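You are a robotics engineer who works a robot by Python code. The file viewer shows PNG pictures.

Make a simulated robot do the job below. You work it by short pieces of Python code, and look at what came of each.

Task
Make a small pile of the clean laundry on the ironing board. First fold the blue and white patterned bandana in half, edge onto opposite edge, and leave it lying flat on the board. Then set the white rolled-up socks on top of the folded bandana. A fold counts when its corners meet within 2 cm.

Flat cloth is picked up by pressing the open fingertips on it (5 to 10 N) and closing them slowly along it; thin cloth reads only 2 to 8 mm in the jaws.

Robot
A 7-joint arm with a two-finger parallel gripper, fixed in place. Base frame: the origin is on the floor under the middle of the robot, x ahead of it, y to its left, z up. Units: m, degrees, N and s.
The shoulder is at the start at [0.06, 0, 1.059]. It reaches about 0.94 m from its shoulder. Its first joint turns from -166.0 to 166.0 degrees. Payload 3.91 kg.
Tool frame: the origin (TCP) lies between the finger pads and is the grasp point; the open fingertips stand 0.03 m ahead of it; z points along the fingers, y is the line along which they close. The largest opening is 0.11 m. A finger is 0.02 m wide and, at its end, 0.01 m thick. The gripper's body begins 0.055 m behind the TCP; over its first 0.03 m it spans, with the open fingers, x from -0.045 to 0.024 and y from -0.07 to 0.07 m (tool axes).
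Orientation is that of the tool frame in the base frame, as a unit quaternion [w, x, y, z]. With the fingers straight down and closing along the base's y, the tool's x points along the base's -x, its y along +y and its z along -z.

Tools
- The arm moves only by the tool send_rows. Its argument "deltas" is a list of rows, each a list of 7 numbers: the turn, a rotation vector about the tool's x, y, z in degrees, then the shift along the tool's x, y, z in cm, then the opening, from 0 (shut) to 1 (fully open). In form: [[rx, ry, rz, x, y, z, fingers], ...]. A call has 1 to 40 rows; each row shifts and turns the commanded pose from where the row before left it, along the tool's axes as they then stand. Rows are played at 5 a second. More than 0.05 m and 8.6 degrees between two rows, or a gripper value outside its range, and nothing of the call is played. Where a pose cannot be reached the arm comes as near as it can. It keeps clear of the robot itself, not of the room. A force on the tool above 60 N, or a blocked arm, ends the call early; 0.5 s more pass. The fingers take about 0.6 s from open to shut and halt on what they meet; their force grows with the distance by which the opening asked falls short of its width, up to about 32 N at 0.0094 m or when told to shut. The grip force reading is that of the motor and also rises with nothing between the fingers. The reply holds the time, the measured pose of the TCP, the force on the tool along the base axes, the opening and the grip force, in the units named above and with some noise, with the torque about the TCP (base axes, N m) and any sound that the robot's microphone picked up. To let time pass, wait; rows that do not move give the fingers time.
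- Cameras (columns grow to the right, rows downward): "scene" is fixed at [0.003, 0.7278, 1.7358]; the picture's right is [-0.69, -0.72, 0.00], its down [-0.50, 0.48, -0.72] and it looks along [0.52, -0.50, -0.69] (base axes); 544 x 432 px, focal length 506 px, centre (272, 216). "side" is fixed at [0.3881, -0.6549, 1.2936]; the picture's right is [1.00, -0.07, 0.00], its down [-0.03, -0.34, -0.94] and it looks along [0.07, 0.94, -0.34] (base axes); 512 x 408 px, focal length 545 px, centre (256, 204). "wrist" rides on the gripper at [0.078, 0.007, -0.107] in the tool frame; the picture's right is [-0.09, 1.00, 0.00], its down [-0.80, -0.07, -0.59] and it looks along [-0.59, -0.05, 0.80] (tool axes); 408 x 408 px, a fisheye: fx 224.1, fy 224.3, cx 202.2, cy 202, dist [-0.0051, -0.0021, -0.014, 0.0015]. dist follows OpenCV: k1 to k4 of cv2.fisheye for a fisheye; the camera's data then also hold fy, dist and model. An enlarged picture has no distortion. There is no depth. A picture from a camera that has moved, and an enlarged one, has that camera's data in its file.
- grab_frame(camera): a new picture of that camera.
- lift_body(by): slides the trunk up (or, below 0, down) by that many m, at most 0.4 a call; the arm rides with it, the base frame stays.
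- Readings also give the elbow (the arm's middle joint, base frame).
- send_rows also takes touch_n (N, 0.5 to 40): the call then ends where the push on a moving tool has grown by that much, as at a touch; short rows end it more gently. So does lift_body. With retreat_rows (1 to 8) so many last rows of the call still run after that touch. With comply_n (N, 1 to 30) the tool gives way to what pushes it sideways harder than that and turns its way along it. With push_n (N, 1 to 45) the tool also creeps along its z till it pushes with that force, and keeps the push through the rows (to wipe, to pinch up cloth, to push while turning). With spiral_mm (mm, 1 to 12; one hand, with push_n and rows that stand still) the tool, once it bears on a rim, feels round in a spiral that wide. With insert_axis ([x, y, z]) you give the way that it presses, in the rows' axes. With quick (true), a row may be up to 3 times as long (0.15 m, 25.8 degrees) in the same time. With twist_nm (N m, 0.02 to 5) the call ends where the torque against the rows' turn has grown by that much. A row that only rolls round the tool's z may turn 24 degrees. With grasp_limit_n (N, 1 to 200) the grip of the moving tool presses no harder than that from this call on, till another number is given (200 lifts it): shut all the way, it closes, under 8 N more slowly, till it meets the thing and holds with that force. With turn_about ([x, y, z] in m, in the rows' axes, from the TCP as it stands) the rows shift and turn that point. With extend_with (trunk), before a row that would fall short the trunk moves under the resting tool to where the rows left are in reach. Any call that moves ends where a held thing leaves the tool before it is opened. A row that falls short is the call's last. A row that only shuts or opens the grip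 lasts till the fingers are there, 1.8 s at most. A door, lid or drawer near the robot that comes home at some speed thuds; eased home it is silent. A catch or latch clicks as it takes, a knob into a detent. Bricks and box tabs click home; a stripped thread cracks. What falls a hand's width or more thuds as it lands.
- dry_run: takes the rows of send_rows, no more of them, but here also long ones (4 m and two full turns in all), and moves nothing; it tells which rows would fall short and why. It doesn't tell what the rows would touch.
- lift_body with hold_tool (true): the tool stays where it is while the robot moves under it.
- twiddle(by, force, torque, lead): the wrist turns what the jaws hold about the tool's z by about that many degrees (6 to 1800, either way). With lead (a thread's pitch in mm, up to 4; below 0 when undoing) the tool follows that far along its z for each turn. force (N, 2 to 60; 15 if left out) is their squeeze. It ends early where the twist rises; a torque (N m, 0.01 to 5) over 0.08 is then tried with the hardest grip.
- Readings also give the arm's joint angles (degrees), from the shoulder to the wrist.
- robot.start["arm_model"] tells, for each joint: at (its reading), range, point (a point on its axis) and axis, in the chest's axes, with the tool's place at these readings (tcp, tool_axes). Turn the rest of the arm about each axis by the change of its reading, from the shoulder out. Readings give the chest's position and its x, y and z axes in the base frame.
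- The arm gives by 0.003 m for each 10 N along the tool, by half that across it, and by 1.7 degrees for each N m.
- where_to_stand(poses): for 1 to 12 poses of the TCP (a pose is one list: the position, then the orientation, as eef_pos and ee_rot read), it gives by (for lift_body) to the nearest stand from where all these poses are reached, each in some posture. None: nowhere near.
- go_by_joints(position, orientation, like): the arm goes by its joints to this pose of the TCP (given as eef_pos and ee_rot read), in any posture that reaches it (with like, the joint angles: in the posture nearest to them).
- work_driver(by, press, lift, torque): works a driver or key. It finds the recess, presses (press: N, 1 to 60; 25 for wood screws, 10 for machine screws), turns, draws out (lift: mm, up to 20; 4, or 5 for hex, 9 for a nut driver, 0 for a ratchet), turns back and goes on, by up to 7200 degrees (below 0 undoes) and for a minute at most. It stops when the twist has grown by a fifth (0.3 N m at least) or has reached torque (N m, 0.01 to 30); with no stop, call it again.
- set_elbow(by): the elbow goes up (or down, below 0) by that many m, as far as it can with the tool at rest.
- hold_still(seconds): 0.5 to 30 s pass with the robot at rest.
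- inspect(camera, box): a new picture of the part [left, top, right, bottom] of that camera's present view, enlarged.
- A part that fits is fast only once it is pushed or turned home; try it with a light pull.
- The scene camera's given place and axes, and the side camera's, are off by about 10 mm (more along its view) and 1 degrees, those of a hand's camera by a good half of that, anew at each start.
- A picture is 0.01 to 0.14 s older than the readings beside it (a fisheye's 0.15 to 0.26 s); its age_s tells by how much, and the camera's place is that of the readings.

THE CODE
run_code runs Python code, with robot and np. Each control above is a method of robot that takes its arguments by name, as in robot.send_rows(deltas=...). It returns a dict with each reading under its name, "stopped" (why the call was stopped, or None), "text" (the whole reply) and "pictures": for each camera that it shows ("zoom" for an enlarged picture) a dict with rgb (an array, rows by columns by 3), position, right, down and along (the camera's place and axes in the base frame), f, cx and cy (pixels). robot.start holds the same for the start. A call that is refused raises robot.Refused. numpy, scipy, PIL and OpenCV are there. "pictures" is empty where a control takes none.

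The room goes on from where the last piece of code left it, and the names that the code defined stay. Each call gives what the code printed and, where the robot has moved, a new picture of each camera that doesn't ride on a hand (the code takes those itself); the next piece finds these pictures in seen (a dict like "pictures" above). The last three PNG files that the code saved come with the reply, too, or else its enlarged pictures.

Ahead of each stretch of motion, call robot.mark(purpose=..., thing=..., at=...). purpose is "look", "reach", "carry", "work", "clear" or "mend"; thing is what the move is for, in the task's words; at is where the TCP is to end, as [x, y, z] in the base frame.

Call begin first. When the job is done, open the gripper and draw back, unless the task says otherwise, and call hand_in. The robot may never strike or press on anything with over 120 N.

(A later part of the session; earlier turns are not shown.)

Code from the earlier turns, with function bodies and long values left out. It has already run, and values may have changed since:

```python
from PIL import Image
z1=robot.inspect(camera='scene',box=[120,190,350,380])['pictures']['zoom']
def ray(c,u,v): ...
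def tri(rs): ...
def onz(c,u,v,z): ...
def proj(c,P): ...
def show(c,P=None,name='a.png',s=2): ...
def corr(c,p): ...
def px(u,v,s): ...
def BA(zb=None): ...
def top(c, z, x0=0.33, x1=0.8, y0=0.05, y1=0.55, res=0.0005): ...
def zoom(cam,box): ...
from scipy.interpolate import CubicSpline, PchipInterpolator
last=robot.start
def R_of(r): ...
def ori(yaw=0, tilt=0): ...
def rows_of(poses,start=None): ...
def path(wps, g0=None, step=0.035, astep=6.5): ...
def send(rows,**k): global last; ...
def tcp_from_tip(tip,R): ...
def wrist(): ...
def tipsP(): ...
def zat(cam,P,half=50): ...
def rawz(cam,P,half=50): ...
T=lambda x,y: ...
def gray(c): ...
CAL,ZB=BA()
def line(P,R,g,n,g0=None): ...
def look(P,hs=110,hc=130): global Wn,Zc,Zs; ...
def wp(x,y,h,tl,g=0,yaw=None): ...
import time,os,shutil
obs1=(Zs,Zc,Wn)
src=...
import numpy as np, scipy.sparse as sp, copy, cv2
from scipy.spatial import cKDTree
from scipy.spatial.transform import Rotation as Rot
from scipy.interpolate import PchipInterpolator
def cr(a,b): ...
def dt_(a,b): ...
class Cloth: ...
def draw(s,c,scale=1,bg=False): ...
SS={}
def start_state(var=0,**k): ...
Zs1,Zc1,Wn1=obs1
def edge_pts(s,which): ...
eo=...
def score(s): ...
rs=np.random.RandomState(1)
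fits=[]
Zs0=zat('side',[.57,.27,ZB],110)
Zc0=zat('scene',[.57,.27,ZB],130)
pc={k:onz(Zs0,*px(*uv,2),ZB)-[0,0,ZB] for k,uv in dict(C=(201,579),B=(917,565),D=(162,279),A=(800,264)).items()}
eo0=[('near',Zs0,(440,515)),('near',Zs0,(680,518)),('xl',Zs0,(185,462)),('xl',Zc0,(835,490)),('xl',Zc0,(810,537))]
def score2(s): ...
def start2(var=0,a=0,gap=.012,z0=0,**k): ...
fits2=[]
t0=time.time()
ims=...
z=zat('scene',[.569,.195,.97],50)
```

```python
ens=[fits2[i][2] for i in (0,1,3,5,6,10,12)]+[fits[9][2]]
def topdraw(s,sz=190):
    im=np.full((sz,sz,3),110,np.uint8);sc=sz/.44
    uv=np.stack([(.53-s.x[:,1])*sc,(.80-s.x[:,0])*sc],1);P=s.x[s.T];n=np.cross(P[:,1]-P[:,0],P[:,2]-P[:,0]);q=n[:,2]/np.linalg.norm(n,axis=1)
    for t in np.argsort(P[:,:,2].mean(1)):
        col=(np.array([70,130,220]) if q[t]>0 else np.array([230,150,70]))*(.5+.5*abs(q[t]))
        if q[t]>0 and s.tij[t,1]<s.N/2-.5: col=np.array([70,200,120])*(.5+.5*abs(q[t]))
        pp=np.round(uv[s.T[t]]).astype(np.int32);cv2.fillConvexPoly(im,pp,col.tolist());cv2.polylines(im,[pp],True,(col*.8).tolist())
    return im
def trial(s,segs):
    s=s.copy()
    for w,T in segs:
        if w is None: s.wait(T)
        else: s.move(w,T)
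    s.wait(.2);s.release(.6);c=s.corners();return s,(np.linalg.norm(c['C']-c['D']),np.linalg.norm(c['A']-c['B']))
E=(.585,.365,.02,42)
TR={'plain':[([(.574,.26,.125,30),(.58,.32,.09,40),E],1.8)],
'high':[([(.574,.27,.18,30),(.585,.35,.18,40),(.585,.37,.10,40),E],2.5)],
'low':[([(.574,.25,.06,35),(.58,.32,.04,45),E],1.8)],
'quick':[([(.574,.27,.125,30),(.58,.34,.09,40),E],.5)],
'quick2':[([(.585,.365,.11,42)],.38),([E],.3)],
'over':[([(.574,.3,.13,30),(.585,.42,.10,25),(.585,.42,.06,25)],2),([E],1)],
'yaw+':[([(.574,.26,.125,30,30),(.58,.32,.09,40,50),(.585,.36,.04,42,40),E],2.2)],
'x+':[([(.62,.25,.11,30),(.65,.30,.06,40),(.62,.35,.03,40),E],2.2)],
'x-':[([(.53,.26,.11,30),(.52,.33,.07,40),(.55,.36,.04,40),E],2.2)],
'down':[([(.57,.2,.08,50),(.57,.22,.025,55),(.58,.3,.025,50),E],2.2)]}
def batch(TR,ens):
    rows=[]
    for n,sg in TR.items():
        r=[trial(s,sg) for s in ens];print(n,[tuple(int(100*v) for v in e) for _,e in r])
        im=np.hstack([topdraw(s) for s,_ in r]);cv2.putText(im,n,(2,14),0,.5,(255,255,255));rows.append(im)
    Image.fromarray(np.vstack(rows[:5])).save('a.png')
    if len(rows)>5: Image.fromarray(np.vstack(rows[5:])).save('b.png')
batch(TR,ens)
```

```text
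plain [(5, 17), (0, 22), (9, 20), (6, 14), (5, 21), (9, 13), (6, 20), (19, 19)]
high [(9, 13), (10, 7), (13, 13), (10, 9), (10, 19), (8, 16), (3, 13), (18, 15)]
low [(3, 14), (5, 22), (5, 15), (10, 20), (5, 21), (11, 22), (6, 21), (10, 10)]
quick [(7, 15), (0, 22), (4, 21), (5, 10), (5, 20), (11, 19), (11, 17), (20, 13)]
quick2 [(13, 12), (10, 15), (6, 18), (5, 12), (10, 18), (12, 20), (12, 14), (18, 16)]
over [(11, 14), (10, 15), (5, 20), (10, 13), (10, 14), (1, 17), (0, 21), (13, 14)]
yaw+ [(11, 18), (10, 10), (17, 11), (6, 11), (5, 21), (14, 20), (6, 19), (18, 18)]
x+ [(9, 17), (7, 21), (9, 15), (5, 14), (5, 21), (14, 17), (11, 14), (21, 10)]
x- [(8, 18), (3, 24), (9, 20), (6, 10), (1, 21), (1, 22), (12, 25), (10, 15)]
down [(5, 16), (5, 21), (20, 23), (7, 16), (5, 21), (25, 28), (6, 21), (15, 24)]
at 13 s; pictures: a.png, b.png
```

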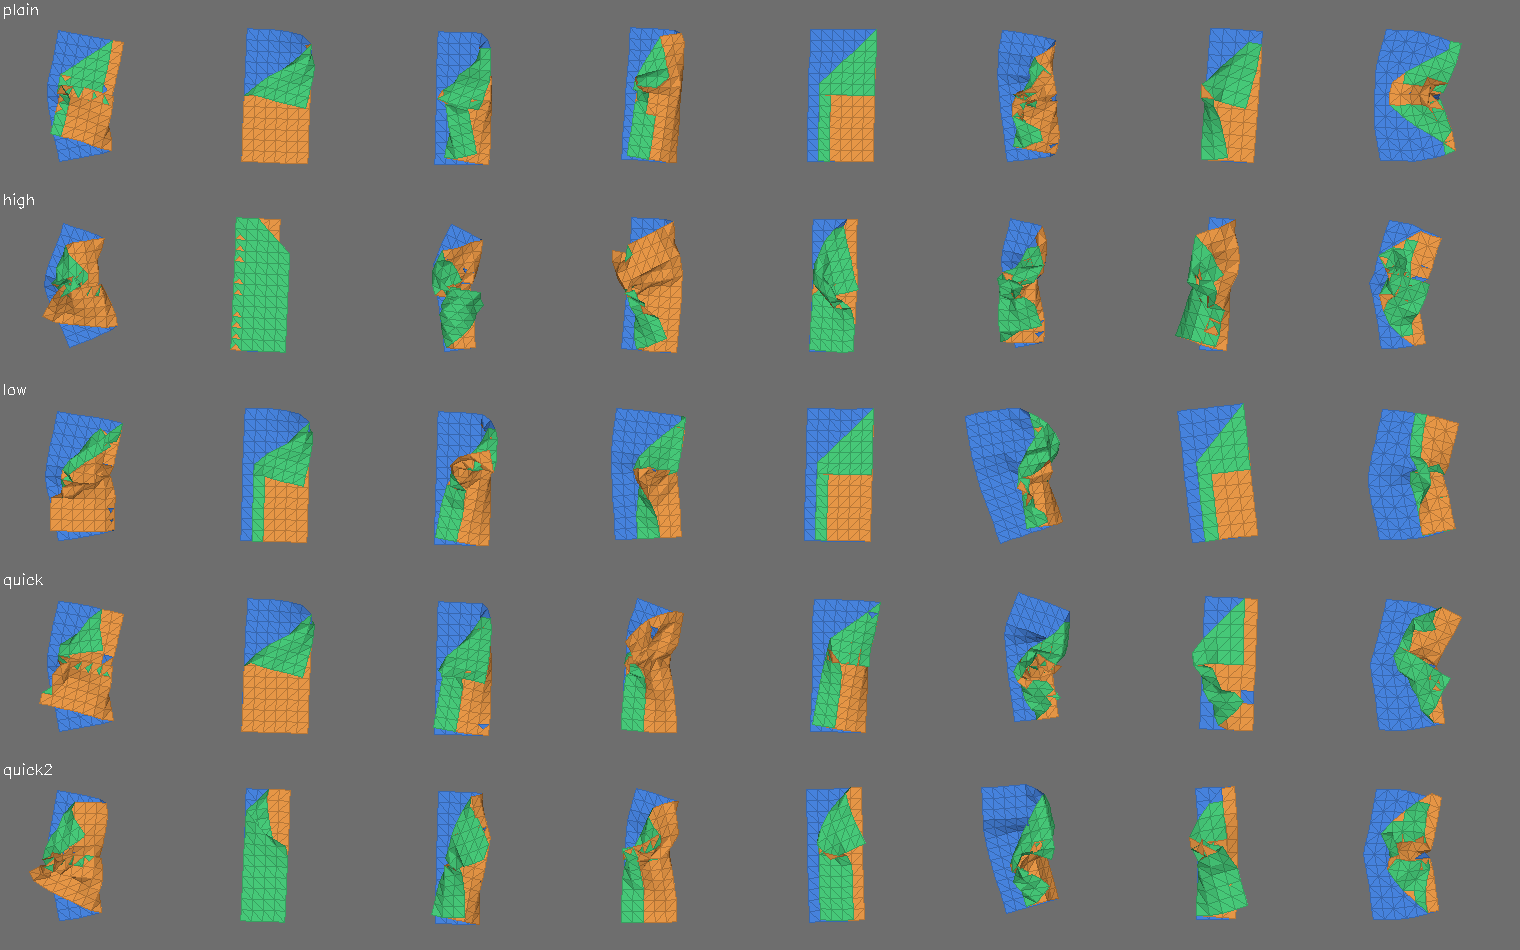

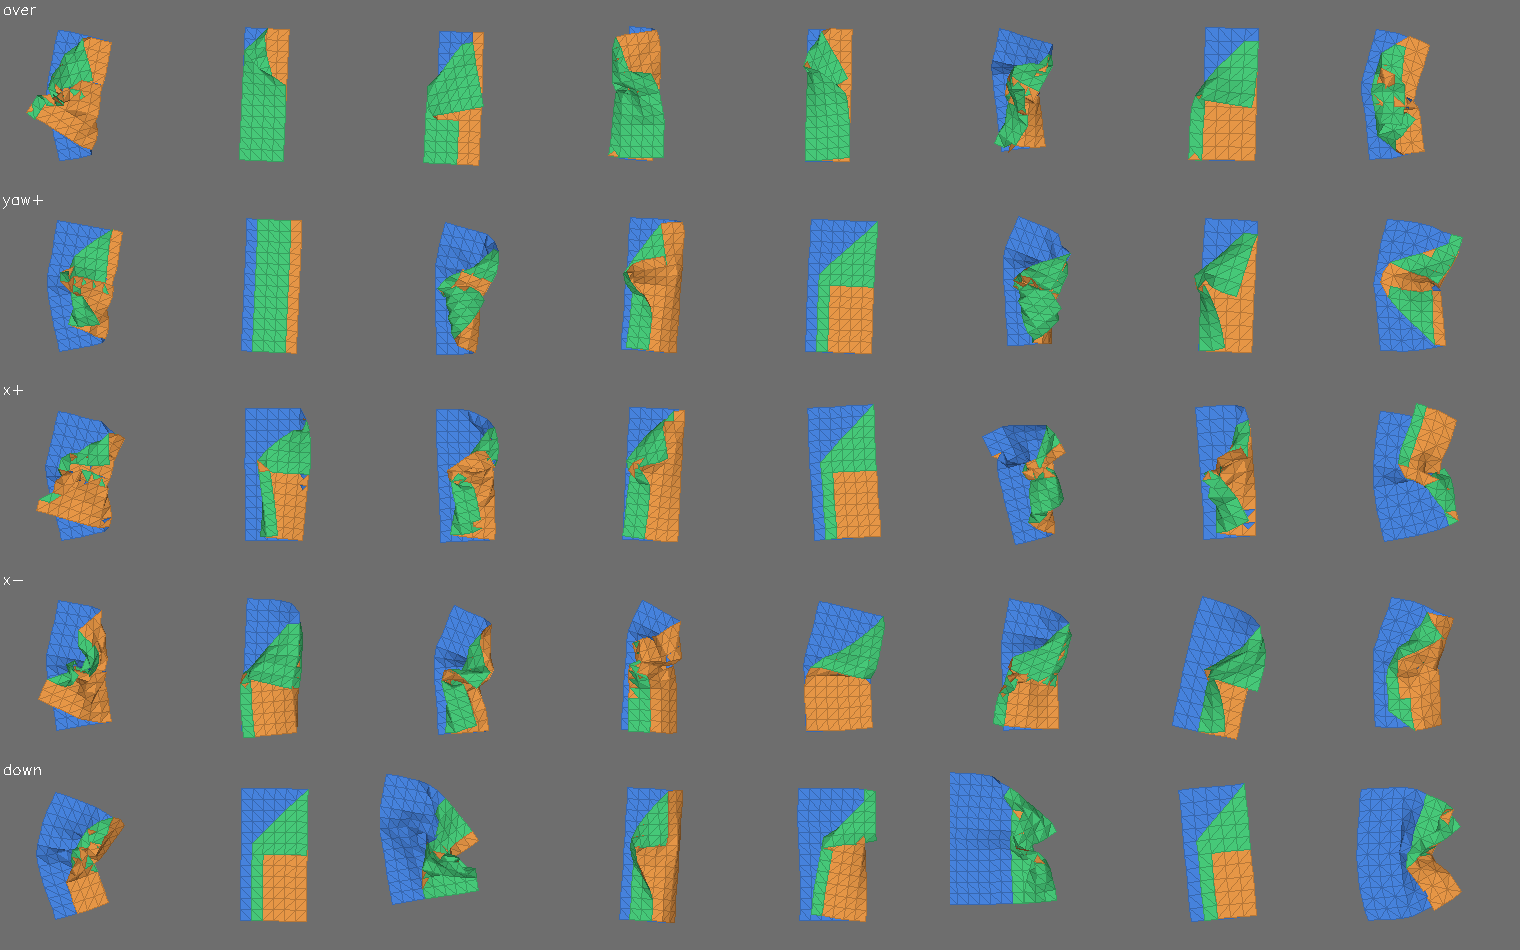

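```python
c=corr(z1,CAL['scene']);rgb=c['rgb'].astype(float)
xs=np.arange(.39,.75,.001);ys=np.arange(.11,.48,.001);X,Y=np.meshgrid(xs,ys,indexing='ij')
# outline read off the first top view (pixels), moved onto the refined corners
o={'near':[(807,770),(808,700),(808,630),(822,560),(838,490),(843,430),(830,360),(821,280),(815,170)],
'far':[(200,742),(214,680),(232,600),(235,520),(240,420),(248,330),(240,255),(225,200),(207,140)],
'xl':[(807,770),(720,767),(640,773),(560,783),(480,776),(400,755),(330,742),(260,740),(200,742)],
'xh':[(815,170),(740,182),(670,192),(600,185),(520,173),(420,168),(330,163),(270,153),(207,140)]}
o={k:np.array([[.8-v*.0005,.55-u*.0005] for u,v in p]) for k,p in o.items()}
Hh=cv2.getPerspectiveTransform(np.float32([o['near'][0],o['near'][-1],o['far'][0],o['far'][-1]]),np.float32([[.4143,.1491],[.718,.1437],[.4296,.4534],[.7328,.451]]))
o={k:cv2.perspectiveTransform(p[None],Hh)[0] for k,p in o.items()}
def coons(N):
    e={}
    for k,p in o.items():
        t=p[:,0] if k in('near','far') else p[:,1];t=(t-t[0])/(t[-1]-t[0]);e[k]=CubicSpline(t,p)(np.linspace(0,1,N))
    u=np.linspace(0,1,N)[:,None,None];v=u.transpose(1,0,2)
    G=(1-v)*e['near'][:,None]+v*e['far'][:,None]+(1-u)*e['xl'][None]+u*e['xh'][None]-((1-u)*(1-v)*e['near'][0]+u*(1-v)*e['near'][-1]+(1-u)*v*e['far'][0]+u*v*e['far'][-1])
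    return G.reshape(-1,2)
src2=src.replace("L=.306,alt=True):","L=.306,alt=True,K0=600.,dih=False):").replace("K.append(600.)","K.append(K0)").replace("s.v=0*s.x;","s.x[:,:2]=coons(N);s.v=0*s.x;s.dih=dih;")
src2=src2.replace("        s.tij=","""        s.H=np.array([(a,b,*o) for (a,b),o in ed.items() if len(o)==2]);nh=len(s.H);s.kh=9.81*Lg**3*np.sum((x[s.H[:,0]]-x[s.H[:,1]])**2,1)/(h*h);s.th=np.zeros(nh)
        s.HS=sp.csr_matrix((np.ones(4*nh),(s.H.T.ravel(),np.arange(4*nh))),shape=(N*N,4*nh))
        s.tij=""")
src2=src2.replace("    def pairs(s):","""    def bend(s):
        a,b,c,d=s.x[s.H.T];e=b-a;l2=dt_(e,e);l=np.sqrt(l2);c=c-a;d=d-a;n1=cr(e,c);n2=cr(d,e)
        th=np.arctan2(dt_(cr(n1,n2),e)/l,dt_(n1,n2));th+=2*np.pi*np.round((s.th-th)/(2*np.pi));s.th=th
        M=s.kh*th*l;f1=n1*(M/dt_(n1,n1))[:,None];f2=n2*(M/dt_(n2,n2))[:,None];fb=-(f1*(dt_(c,e)/l2)[:,None]+f2*(dt_(d,e)/l2)[:,None])
        return s.HS@np.vstack([-f1-f2-fb,fb,f1,f2])
    def pairs(s):""").replace("-s.Q@(x+.01*v)","+((s.bend()-s.Q@(.01*v)) if s.dih else -(s.Q@(x+.01*v)))")
exec(src2)
def start2(var=0,a=0,gap=.012,**k):
    s=Cloth(**k);N=s.N;m=N//2*N;h=s.h;s.x[:,2]+=np.random.RandomState(0).rand(N*N)*3e-4
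    r=np.sqrt(h*h-gap*gap)
    ids=[m,m+1,m+2];of=[[0,-gap,0],[r*np.sin(a),0,r*np.cos(a)],[0,gap,0]]
    if var>=1: ids+=[m-N,m+N];of+=[[-h*.88,-gap,h*.45],[h*.88,-gap,h*.45]]
    if var==2: ids.pop(1);of.pop(1)
    s.pinch(ids,[.567,.162,0],of);s.pinched=s.x.copy()
    s.move([(.567,.162,.04,0),(.568,.172,.09,5),(.569,.195,.114,15)],1.5);s.wait(.4);return s
fits3=[];t0=time.time()
while time.time()-t0<280:
    ks=round(float(np.exp(rs.uniform(2.5,6.2))),1)
    k=dict(var=int(rs.randint(3)),a=round(rs.uniform(-1.2,.8),2),gap=round(rs.uniform(.005,.018),4),N=int(rs.choice([11,13,13])),Lg=round(rs.uniform(.011,.027),4),ks=ks,K0=ks,mu=round(rs.uniform(.3,1),2),alt=[2,2,True,False][rs.randint(4)],dih=bool(rs.randint(2)))
    try: s=start2(**k);fits3.append((score2(s),k,s))
    except Exception as e: pass
fits3.sort(key=lambda f:f[0]);print(len(fits3))
for f in fits3[:14]: print(round(f[0],4),f[1],f[2].corners()['C'])
ims=[np.vstack([cv2.resize(c['rgb'],(340,270)) for c in obs1])]+[np.vstack([draw(f[2],c) for c in obs1]) for f in fits3[:4]]
Image.fromarray(np.hstack(ims)).save('a.png')
```

```text
298
0.0191 {'var': 0, 'a': -0.15, 'gap': 0.0073, 'N': 11, 'Lg': 0.0237, 'ks': 201.2, 'K0': 201.2, 'mu': 0.91, 'alt': 2, 'dih': True} [0.4931 0.1255 0.0378]
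0.0192 {'var': 0, 'a': -0.35, 'gap': 0.0109, 'N': 11, 'Lg': 0.013, 'ks': 145.1, 'K0': 145.1, 'mu': 0.67, 'alt': 2, 'dih': True} [0.4992 0.1335 0.0221]
0.0199 {'var': 0, 'a': -0.68, 'gap': 0.0064, 'N': 13, 'Lg': 0.0222, 'ks': 198.8, 'K0': 198.8, 'mu': 0.31, 'alt': 2, 'dih': False} [0.4981 0.1226 0.0454]
0.0218 {'var': 0, 'a': -0.5, 'gap': 0.0078, 'N': 13, 'Lg': 0.019, 'ks': 490.2, 'K0': 490.2, 'mu': 0.87, 'alt': 2, 'dih': True} [0.5221 0.144  0.0431]
0.0223 {'var': 1, 'a': -0.59, 'gap': 0.0136, 'N': 11, 'Lg': 0.0152, 'ks': 87.1, 'K0': 87.1, 'mu': 0.5, 'alt': 2, 'dih': False} [0.5069 0.119  0.0398]
0.0228 {'var': 1, 'a': -0.85, 'gap': 0.0165, 'N': 11, 'Lg': 0.0218, 'ks': 47.8, 'K0': 47.8, 'mu': 0.35, 'alt': False, 'dih': False} [0.5191 0.1403 0.0159]
0.0229 {'var': 0, 'a': -0.01, 'gap': 0.0061, 'N': 13, 'Lg': 0.0166, 'ks': 140.0, 'K0': 140.0, 'mu': 0.57, 'alt': 2, 'dih': True} [0.5099 0.1464 0.019 ]
0.024 {'var': 0, 'a': -1.02, 'gap': 0.009, 'N': 11, 'Lg': 0.0175, 'ks': 168.5, 'K0': 168.5, 'mu': 0.41, 'alt': 2, 'dih': True} [0.5196 0.1224 0.0309]
0.0241 {'var': 0, 'a': -0.46, 'gap': 0.0056, 'N': 11, 'Lg': 0.0216, 'ks': 35.0, 'K0': 35.0, 'mu': 0.72, 'alt': True, 'dih': True} [0.5071 0.1336 0.0128]
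0.0253 {'var': 0, 'a': -0.13, 'gap': 0.0123, 'N': 13, 'Lg': 0.0197, 'ks': 164.5, 'K0': 164.5, 'mu': 0.54, 'alt': 2, 'dih': False} [0.507  0.1411 0.0165]
0.0255 {'var': 1, 'a': -0.8, 'gap': 0.0104, 'N': 13, 'Lg': 0.0213, 'ks': 124.6, 'K0': 124.6, 'mu': 0.91, 'alt': False, 'dih': True} [0.4853 0.1246 0.0333]
0.0255 {'var': 1, 'a': -0.31, 'gap': 0.0146, 'N': 11, 'Lg': 0.0256, 'ks': 33.9, 'K0': 33.9, 'mu': 0.66, 'alt': True, 'dih': True} [0.5081 0.1421 0.0207]
0.0263 {'var': 2, 'a': 0.54, 'gap': 0.0141, 'N': 11, 'Lg': 0.0149, 'ks': 41.0, 'K0': 41.0, 'mu': 0.46, 'alt': 2, 'dih': True} [0.5095 0.1495 0.0169]
0.0268 {'var': 0, 'a': -0.56, 'gap': 0.0122, 'N': 13, 'Lg': 0.0163, 'ks': 149.1, 'K0': 149.1, 'mu': 0.66, 'alt': 2, 'dih': True} [0.5115 0.1301 0.0092]
at 13 s; pictures: a.png
```

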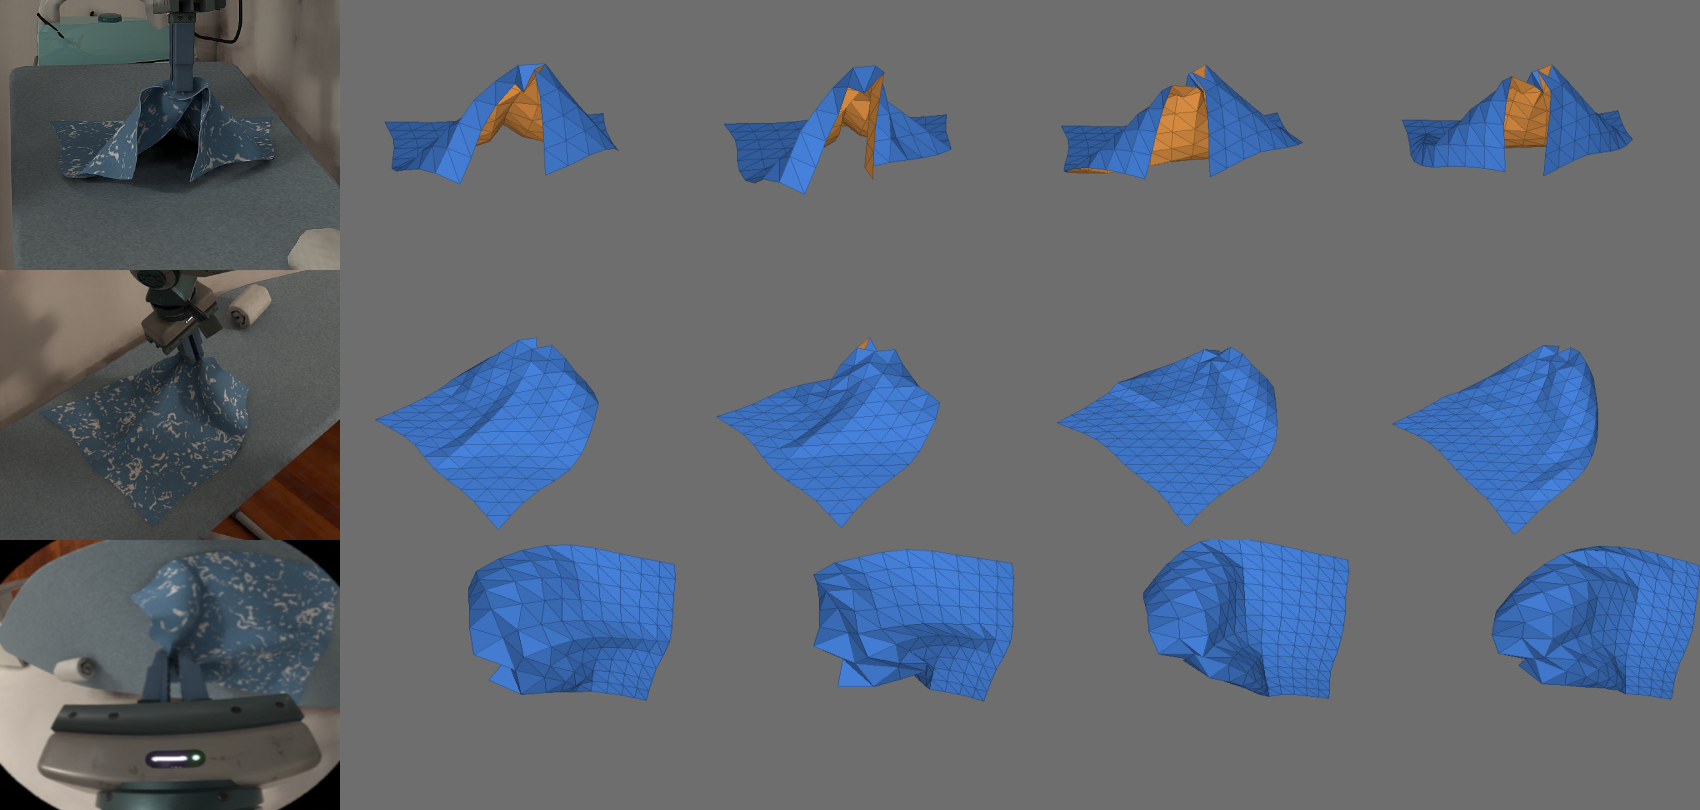

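```python
ens=[fits3[i][2] for i in (0,1,2,3,4,6,7,8)]
batch(TR,ens)
```

```text
plain [(2, 16), (3, 15), (5, 19), (9, 14), (6, 16), (1, 21), (6, 16), (15, 20)]
high [(6, 6), (3, 14), (10, 4), (15, 13), (6, 16), (13, 16), (5, 13), (6, 10)]
low [(5, 22), (5, 17), (5, 16), (3, 20), (9, 21), (12, 25), (6, 19), (14, 23)]
quick [(2, 14), (5, 11), (5, 21), (11, 18), (3, 19), (6, 18), (6, 12), (15, 12)]
quick2 [(4, 10), (4, 18), (4, 19), (17, 20), (3, 14), (10, 12), (1, 11), (5, 16)]
over [(7, 12), (7, 14), (10, 8), (4, 4), (3, 16), (2, 11), (5, 10), (7, 10)]
yaw+ [(10, 10), (6, 20), (5, 17), (16, 15), (2, 18), (12, 5), (6, 16), (12, 19)]
x+ [(9, 16), (18, 18), (1, 19), (22, 14), (12, 15), (14, 4), (1, 17), (22, 0)]
x- [(5, 18), (3, 22), (8, 19), (10, 23), (3, 22), (1, 24), (8, 12), (2, 19)]
down [(5, 24), (12, 24), (15, 27), (9, 21), (18, 23), (30, 24), (12, 26), (6, 24)]
at 13 s; pictures: a.png, b.png
```

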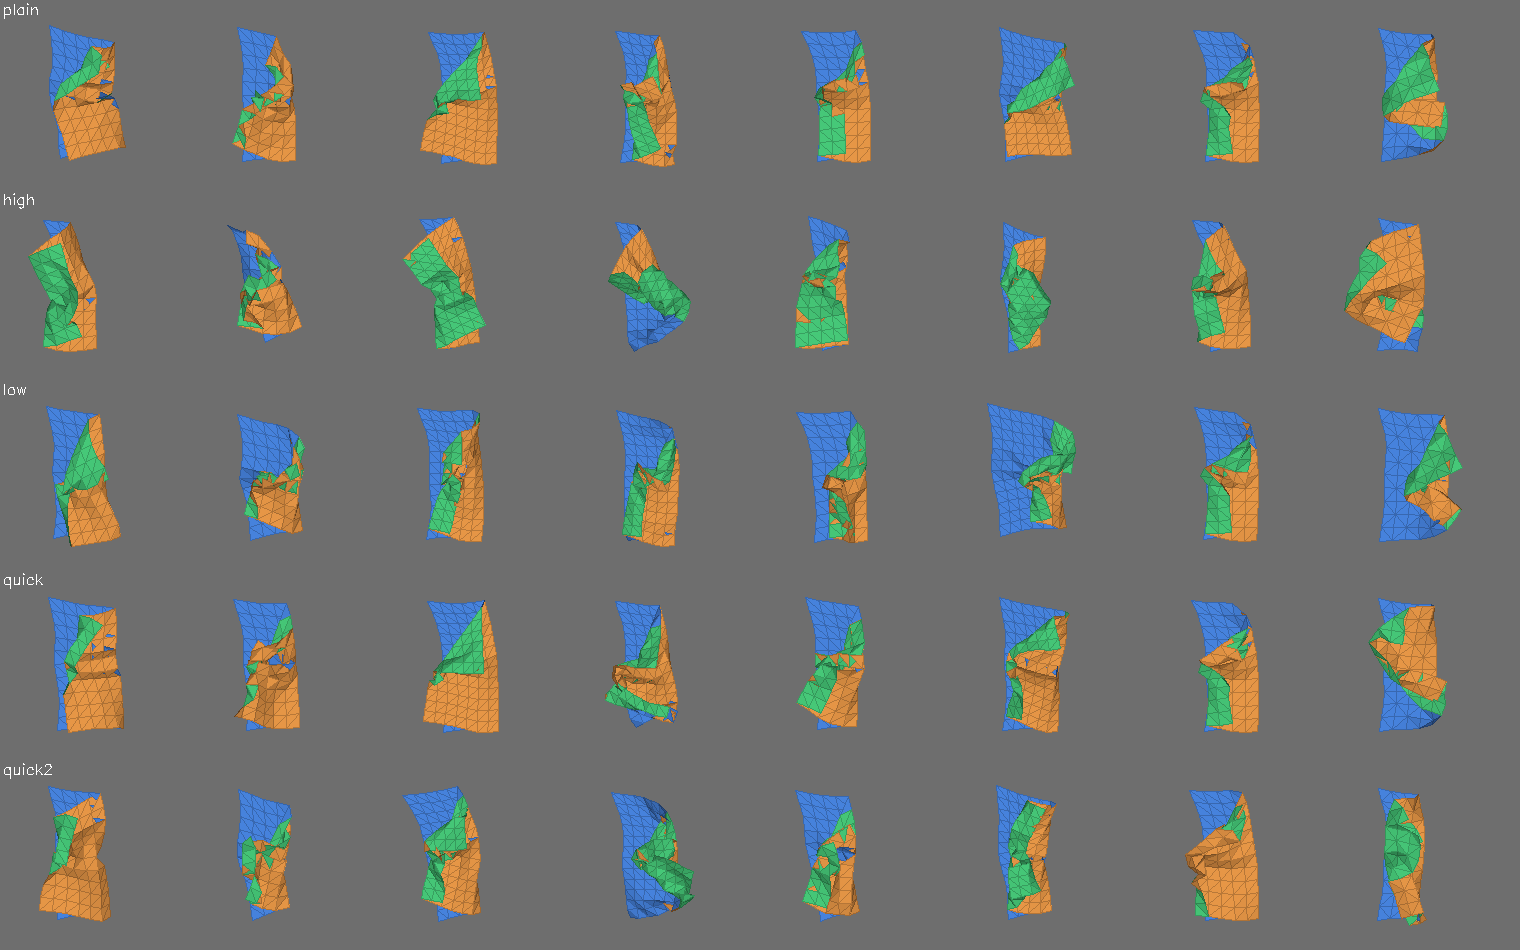

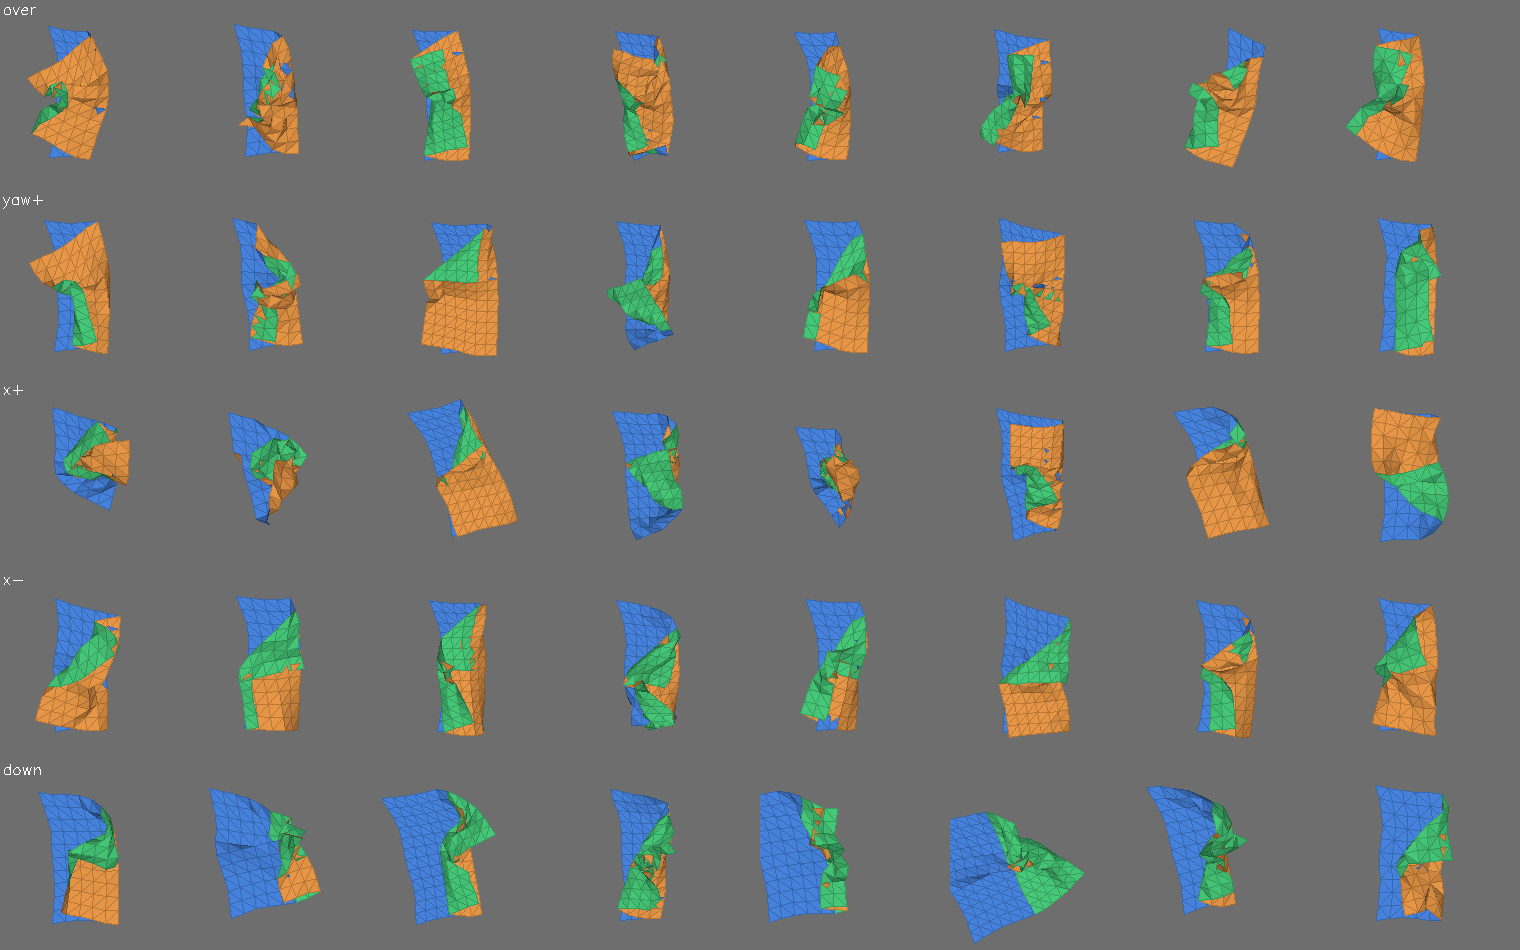

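```python
ws=[wp(.574,.255,.123,34),wp(.579,.31,.10,50)]
r=rows_of(path(ws,g0=0,step=.02,astep=5));t=robot.dry_run(deltas=r)['text'];print(t)
if 'every row' in t:
    robot.mark(purpose='work',thing='blue and white patterned bandana',at=[float(v) for v in ws[-1][0]])
    send(r);print(last['joint angles'],last['elbow'])
    look([.57,.28,ZB+.04],100,115)
```

```text
every row is in reach
{'stopped': None, 'clock': 15.4, 'eef_pos': [0.581, 0.3309, 1.0004], 'ee_rot': [-0.003, 0.011, 0.907, -0.421], 'force': [-0.2, 0.1, -0.3], 'wrist_torque': [-0.01, 0.05, 0.01], 'grip_width': 0.0028, 'finger_force': 5.2}
[-47.0, 68.0, -14.2, 34.5, -25.3, 110.6, 36.9] [0.3167, 0.261, 1.1652]
at 16 s; pictures: scene, side, a.png, b.png, c.png
```

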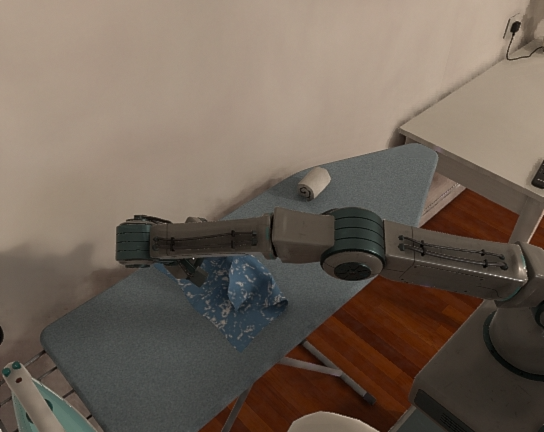

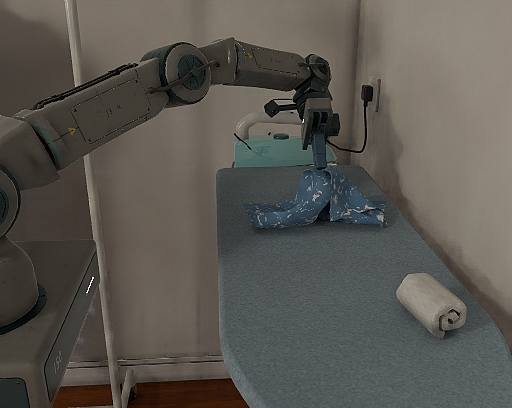

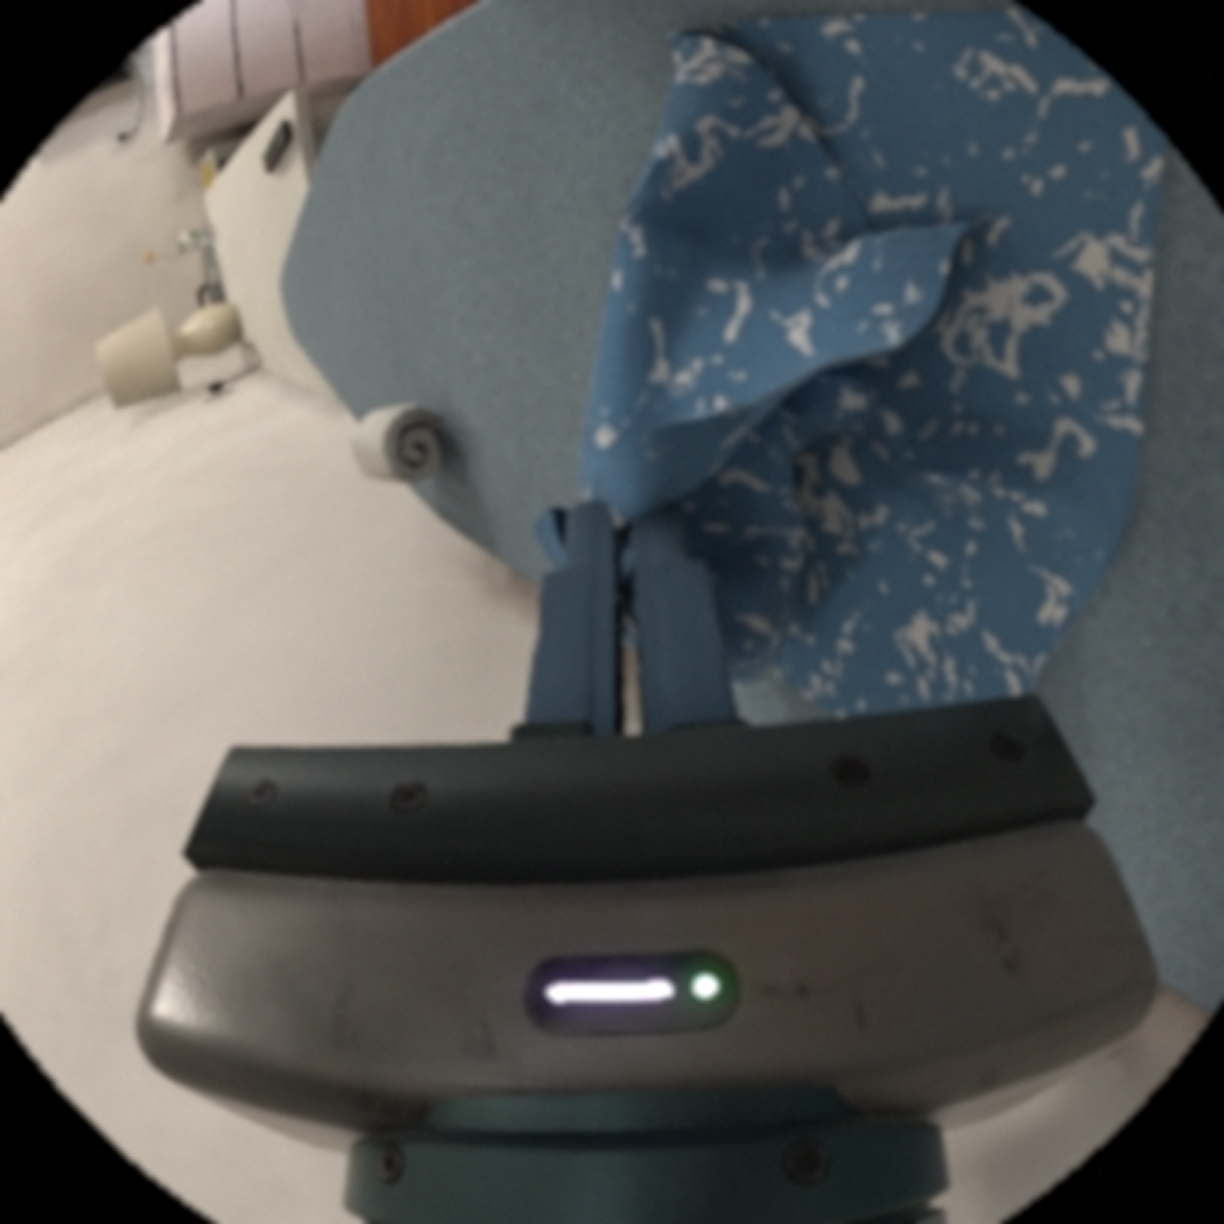

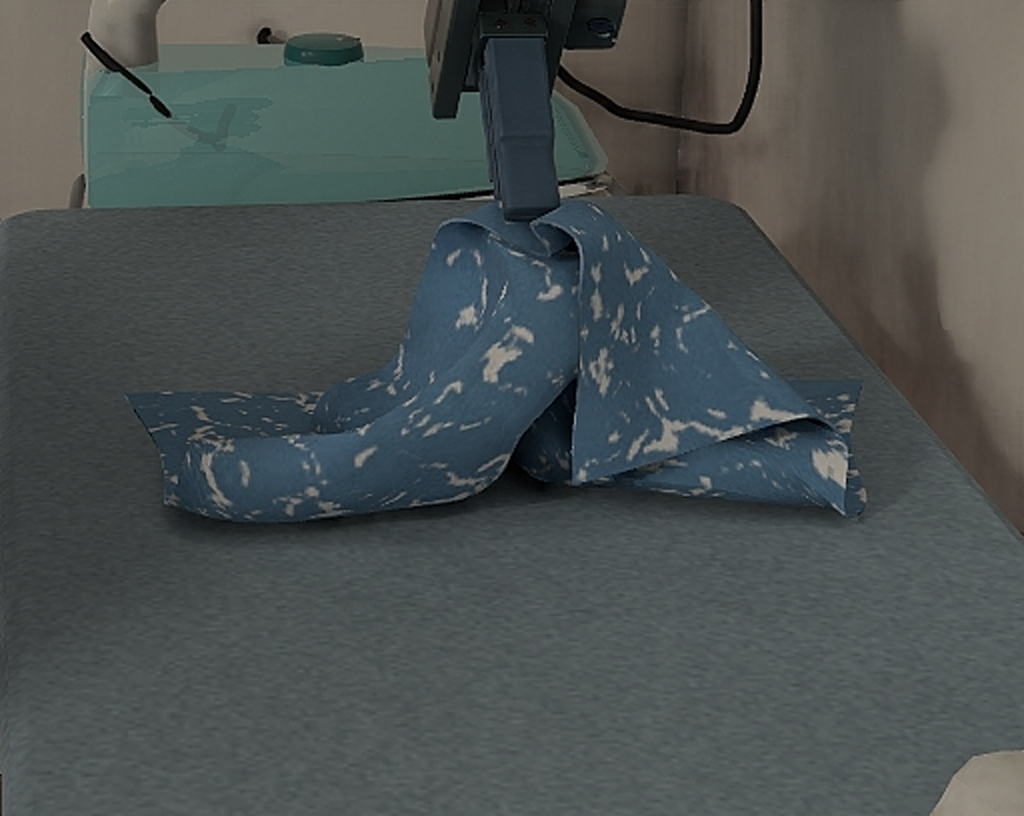

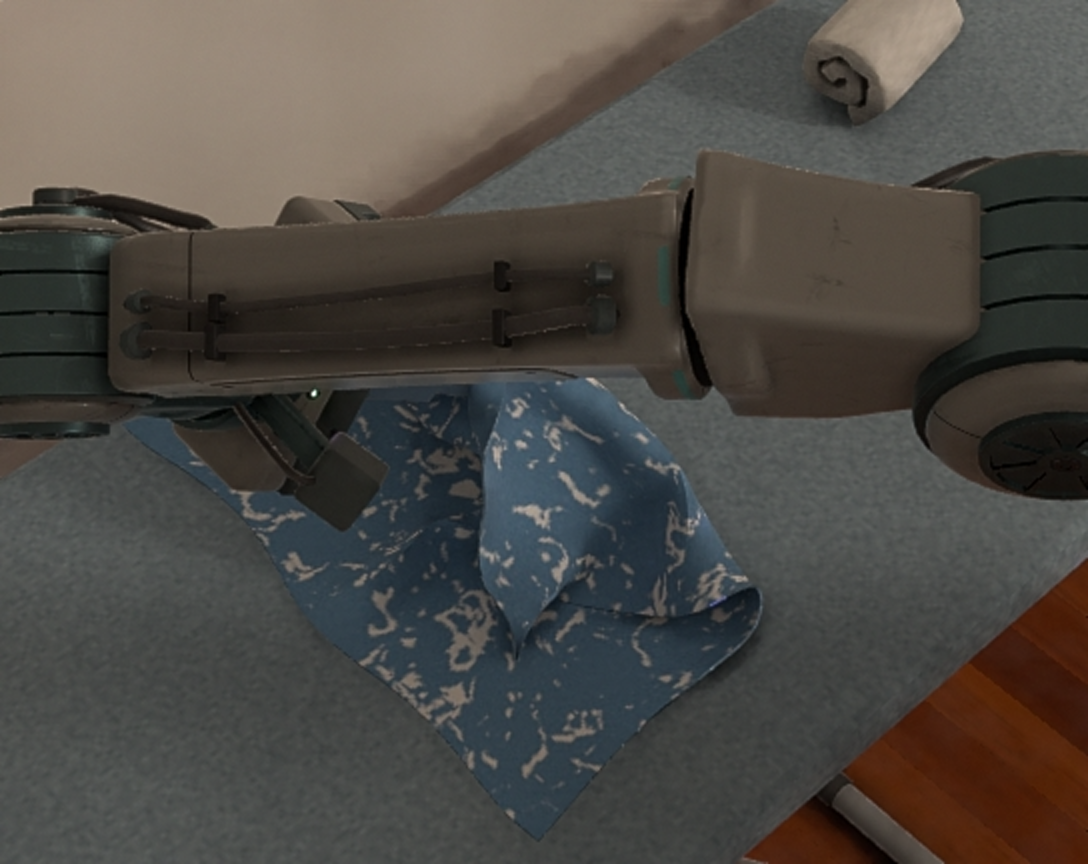

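```python
obs2=(Zs,Zc,Wn);Zs2,Zc2,Wn2=obs2
C2=tri([ray(Zc,*px(517,660,2)),ray(Wn,*px(985,220,3))]);print('C',C2)
A2=onz(Zs,*px(863,380,2),ZB);D2=onz(Zc,*px(539,841,2),ZB);print(A2,D2,onz(Zs,*px(126,393,2),ZB))
print('fold xl',tri([ray(Zc,*px(760,595,2)),ray(Wn,*px(680,35,3))]))
eo2=[('xl',Zc2,(760,595)),('xl',Zc2,(660,618)),('xl',Wn2,(680,35)),('xl',Wn2,(865,215)),('near',Wn2,(900,345)),('near',Zc2,(480,560)),('near',Zs2,(578,330)),('xh',Zs2,(810,418)),('xh',Zs2,(848,515))]
def score3(s):
    c=s.corners();e=[np.linalg.norm(c['C']+[0,0,ZB]-C2[0])*1.5,np.linalg.norm(c['A']+[0,0,ZB]-A2),np.linalg.norm(c['D']+[0,0,ZB]-D2)]
    p,d=ray(Zs2,*px(573,485,2));e.append(1.5*np.linalg.norm(np.cross(c['B']+[0,0,ZB]-p,d)))
    for w,cam,uv in eo2:
        p,d=ray(cam,*px(*uv,3 if cam is Wn2 else 2));e.append(np.linalg.norm(np.cross(edge_pts(s,w)-p,d),axis=1).min())
    return float(np.sqrt(np.mean(np.square(e))))
def adv(s):
    s=s.copy();s.move([(.574,.255,.119,34),(.581,.305,.098,50)],2.);s.wait(.4);return s
f4=[]
for sc,k,s in fits3[:40]+fits2[:20]:
    s=adv(s);f4.append((score3(s)+.5*sc,k,s))
f4.sort(key=lambda f:f[0]);t0=time.time()
while time.time()-t0<220:
    k=dict(f4[rs.randint(12)][1]);k.setdefault('K0',600.);k.setdefault('dih',False)
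    k['a']=round(k['a']+rs.randn()*.25,2);k['gap']=round(float(np.clip(k['gap']+rs.randn()*.002,.004,.018)),4);k['Lg']=round(k['Lg']*float(np.exp(rs.randn()*.15)),4)
    k['ks']=round(min(600,k['ks']*float(np.exp(rs.randn()*.4))),1);k['K0']=round(min(600,k['K0']*float(np.exp(rs.randn()*.4))),1);k['mu']=round(float(np.clip(k['mu']+rs.randn()*.15,.3,1.2)),2);k['muc']=round(rs.uniform(.2,.9),2)
    if rs.rand()<.2:k['dih']=not k['dih']
    try: s=start2(**k);sc=score2(s)
    except Exception: continue
    if sc<.032: s=adv(s);f4.append((score3(s)+.5*sc,k,s));f4.sort(key=lambda f:f[0])
for f in f4[:12]: print(round(f[0],4),f[1],f[2].corners()['C'],f[2].corners()['B'])
ims=[np.vstack([cv2.resize(c['rgb'],(340,270)) for c in obs2])]+[np.vstack([draw(f[2],c) for c in obs2]) for f in f4[:4]]
Image.fromarray(np.hstack(ims)).save('a.png')
def bright(z): z=dict(z);z['rgb']=np.clip(255*(z['rgb']/200)**.8,0,255).astype(np.uint8);return z
show(bright(zat('scene',[.51,.32,.90],48)),None,'b.png')
```

```text
C (array([0.5088, 0.3503, 0.8774]), [0.0016, 0.0016])
[0.7417 0.3981 0.8791] [0.4333 0.4046 0.8791] [0.4345 0.4058 0.8791]
fold xl (array([0.4489, 0.2616, 0.9   ]), [0.001, 0.001])
0.0306 {'var': 1, 'a': -0.41, 'gap': 0.0082, 'N': 13, 'Lg': 0.0146, 'ks': 11.8, 'mu': 0.77, 'alt': 2} [0.5245 0.3214 0.0053] [0.5677 0.2533 0.0124]
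0.0307 {'var': 0, 'a': -0.56, 'gap': 0.0122, 'N': 13, 'Lg': 0.0163, 'ks': 149.1, 'K0': 149.1, 'mu': 0.66, 'alt': 2, 'dih': True} [0.5033 0.3529 0.0252] [0.5977 0.2443 0.0151]
0.0314 {'var': 1, 'a': -0.37, 'gap': 0.0088, 'N': 13, 'Lg': 0.0143, 'ks': 20.2, 'mu': 0.97, 'alt': 2, 'K0': 600, 'dih': False, 'muc': 0.71} [0.5311 0.3544 0.014 ] [0.5935 0.2433 0.0091]
0.0317 {'var': 0, 'a': 0.06, 'gap': 0.0065, 'N': 13, 'Lg': 0.0089, 'ks': 88.5, 'K0': 117.5, 'mu': 0.45, 'alt': 2, 'dih': False, 'muc': 0.23} [0.501  0.3591 0.0058] [0.5842 0.2727 0.0002]
0.0322 {'var': 0, 'a': -0.37, 'gap': 0.0051, 'N': 13, 'Lg': 0.0144, 'ks': 97.2, 'K0': 399.4, 'mu': 0.82, 'alt': 2, 'dih': False, 'muc': 0.64} [0.4902 0.3341 0.003 ] [0.5915 0.2449 0.0139]
0.0322 {'var': 0, 'a': -0.08, 'gap': 0.0063, 'N': 11, 'Lg': 0.0108, 'ks': 56.7, 'K0': 198.2, 'mu': 0.48, 'alt': 2, 'dih': True, 'muc': 0.58} [0.4855 0.338  0.0062] [0.5839 0.2571 0.0103]
0.0323 {'var': 0, 'a': -0.0, 'gap': 0.0057, 'N': 13, 'Lg': 0.0161, 'ks': 333.4, 'K0': 162.0, 'mu': 0.59, 'alt': 2, 'dih': True, 'muc': 0.71} [0.4809 0.3511 0.011 ] [0.5935 0.2606 0.006 ]
0.0333 {'var': 0, 'a': -0.43, 'gap': 0.0082, 'N': 11, 'Lg': 0.0125, 'ks': 96.5, 'K0': 165.7, 'mu': 0.58, 'alt': 2, 'dih': True, 'muc': 0.88} [0.5067 0.3533 0.0197] [0.607  0.2648 0.0193]
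0.0333 {'var': 0, 'a': -0.23, 'gap': 0.0041, 'N': 11, 'Lg': 0.0093, 'ks': 48.5, 'K0': 214.4, 'mu': 0.41, 'alt': 2, 'dih': True, 'muc': 0.78} [0.4923 0.3408 0.0037] [0.561  0.2467 0.0315]
0.0339 {'var': 0, 'a': -0.07, 'gap': 0.0053, 'N': 11, 'Lg': 0.0087, 'ks': 49.2, 'K0': 251.3, 'mu': 0.87, 'alt': 2, 'dih': True, 'muc': 0.32} [0.4933 0.332  0.004 ] [0.617  0.2362 0.0248]
0.0352 {'var': 0, 'a': -0.25, 'gap': 0.004, 'N': 13, 'Lg': 0.0105, 'ks': 113.6, 'K0': 98.7, 'mu': 0.58, 'alt': 2, 'dih': True, 'muc': 0.85} [0.4839 0.3433 0.0037] [0.587  0.2552 0.0118]
0.0353 {'var': 1, 'a': -0.25, 'gap': 0.0057, 'N': 13, 'Lg': 0.0125, 'ks': 14.7, 'mu': 0.93, 'alt': 2, 'K0': 600, 'dih': False, 'muc': 0.81} [0.5444 0.3509 0.0058] [0.6163 0.2468 0.0206]
at 16 s; pictures: a.png, b.png
```

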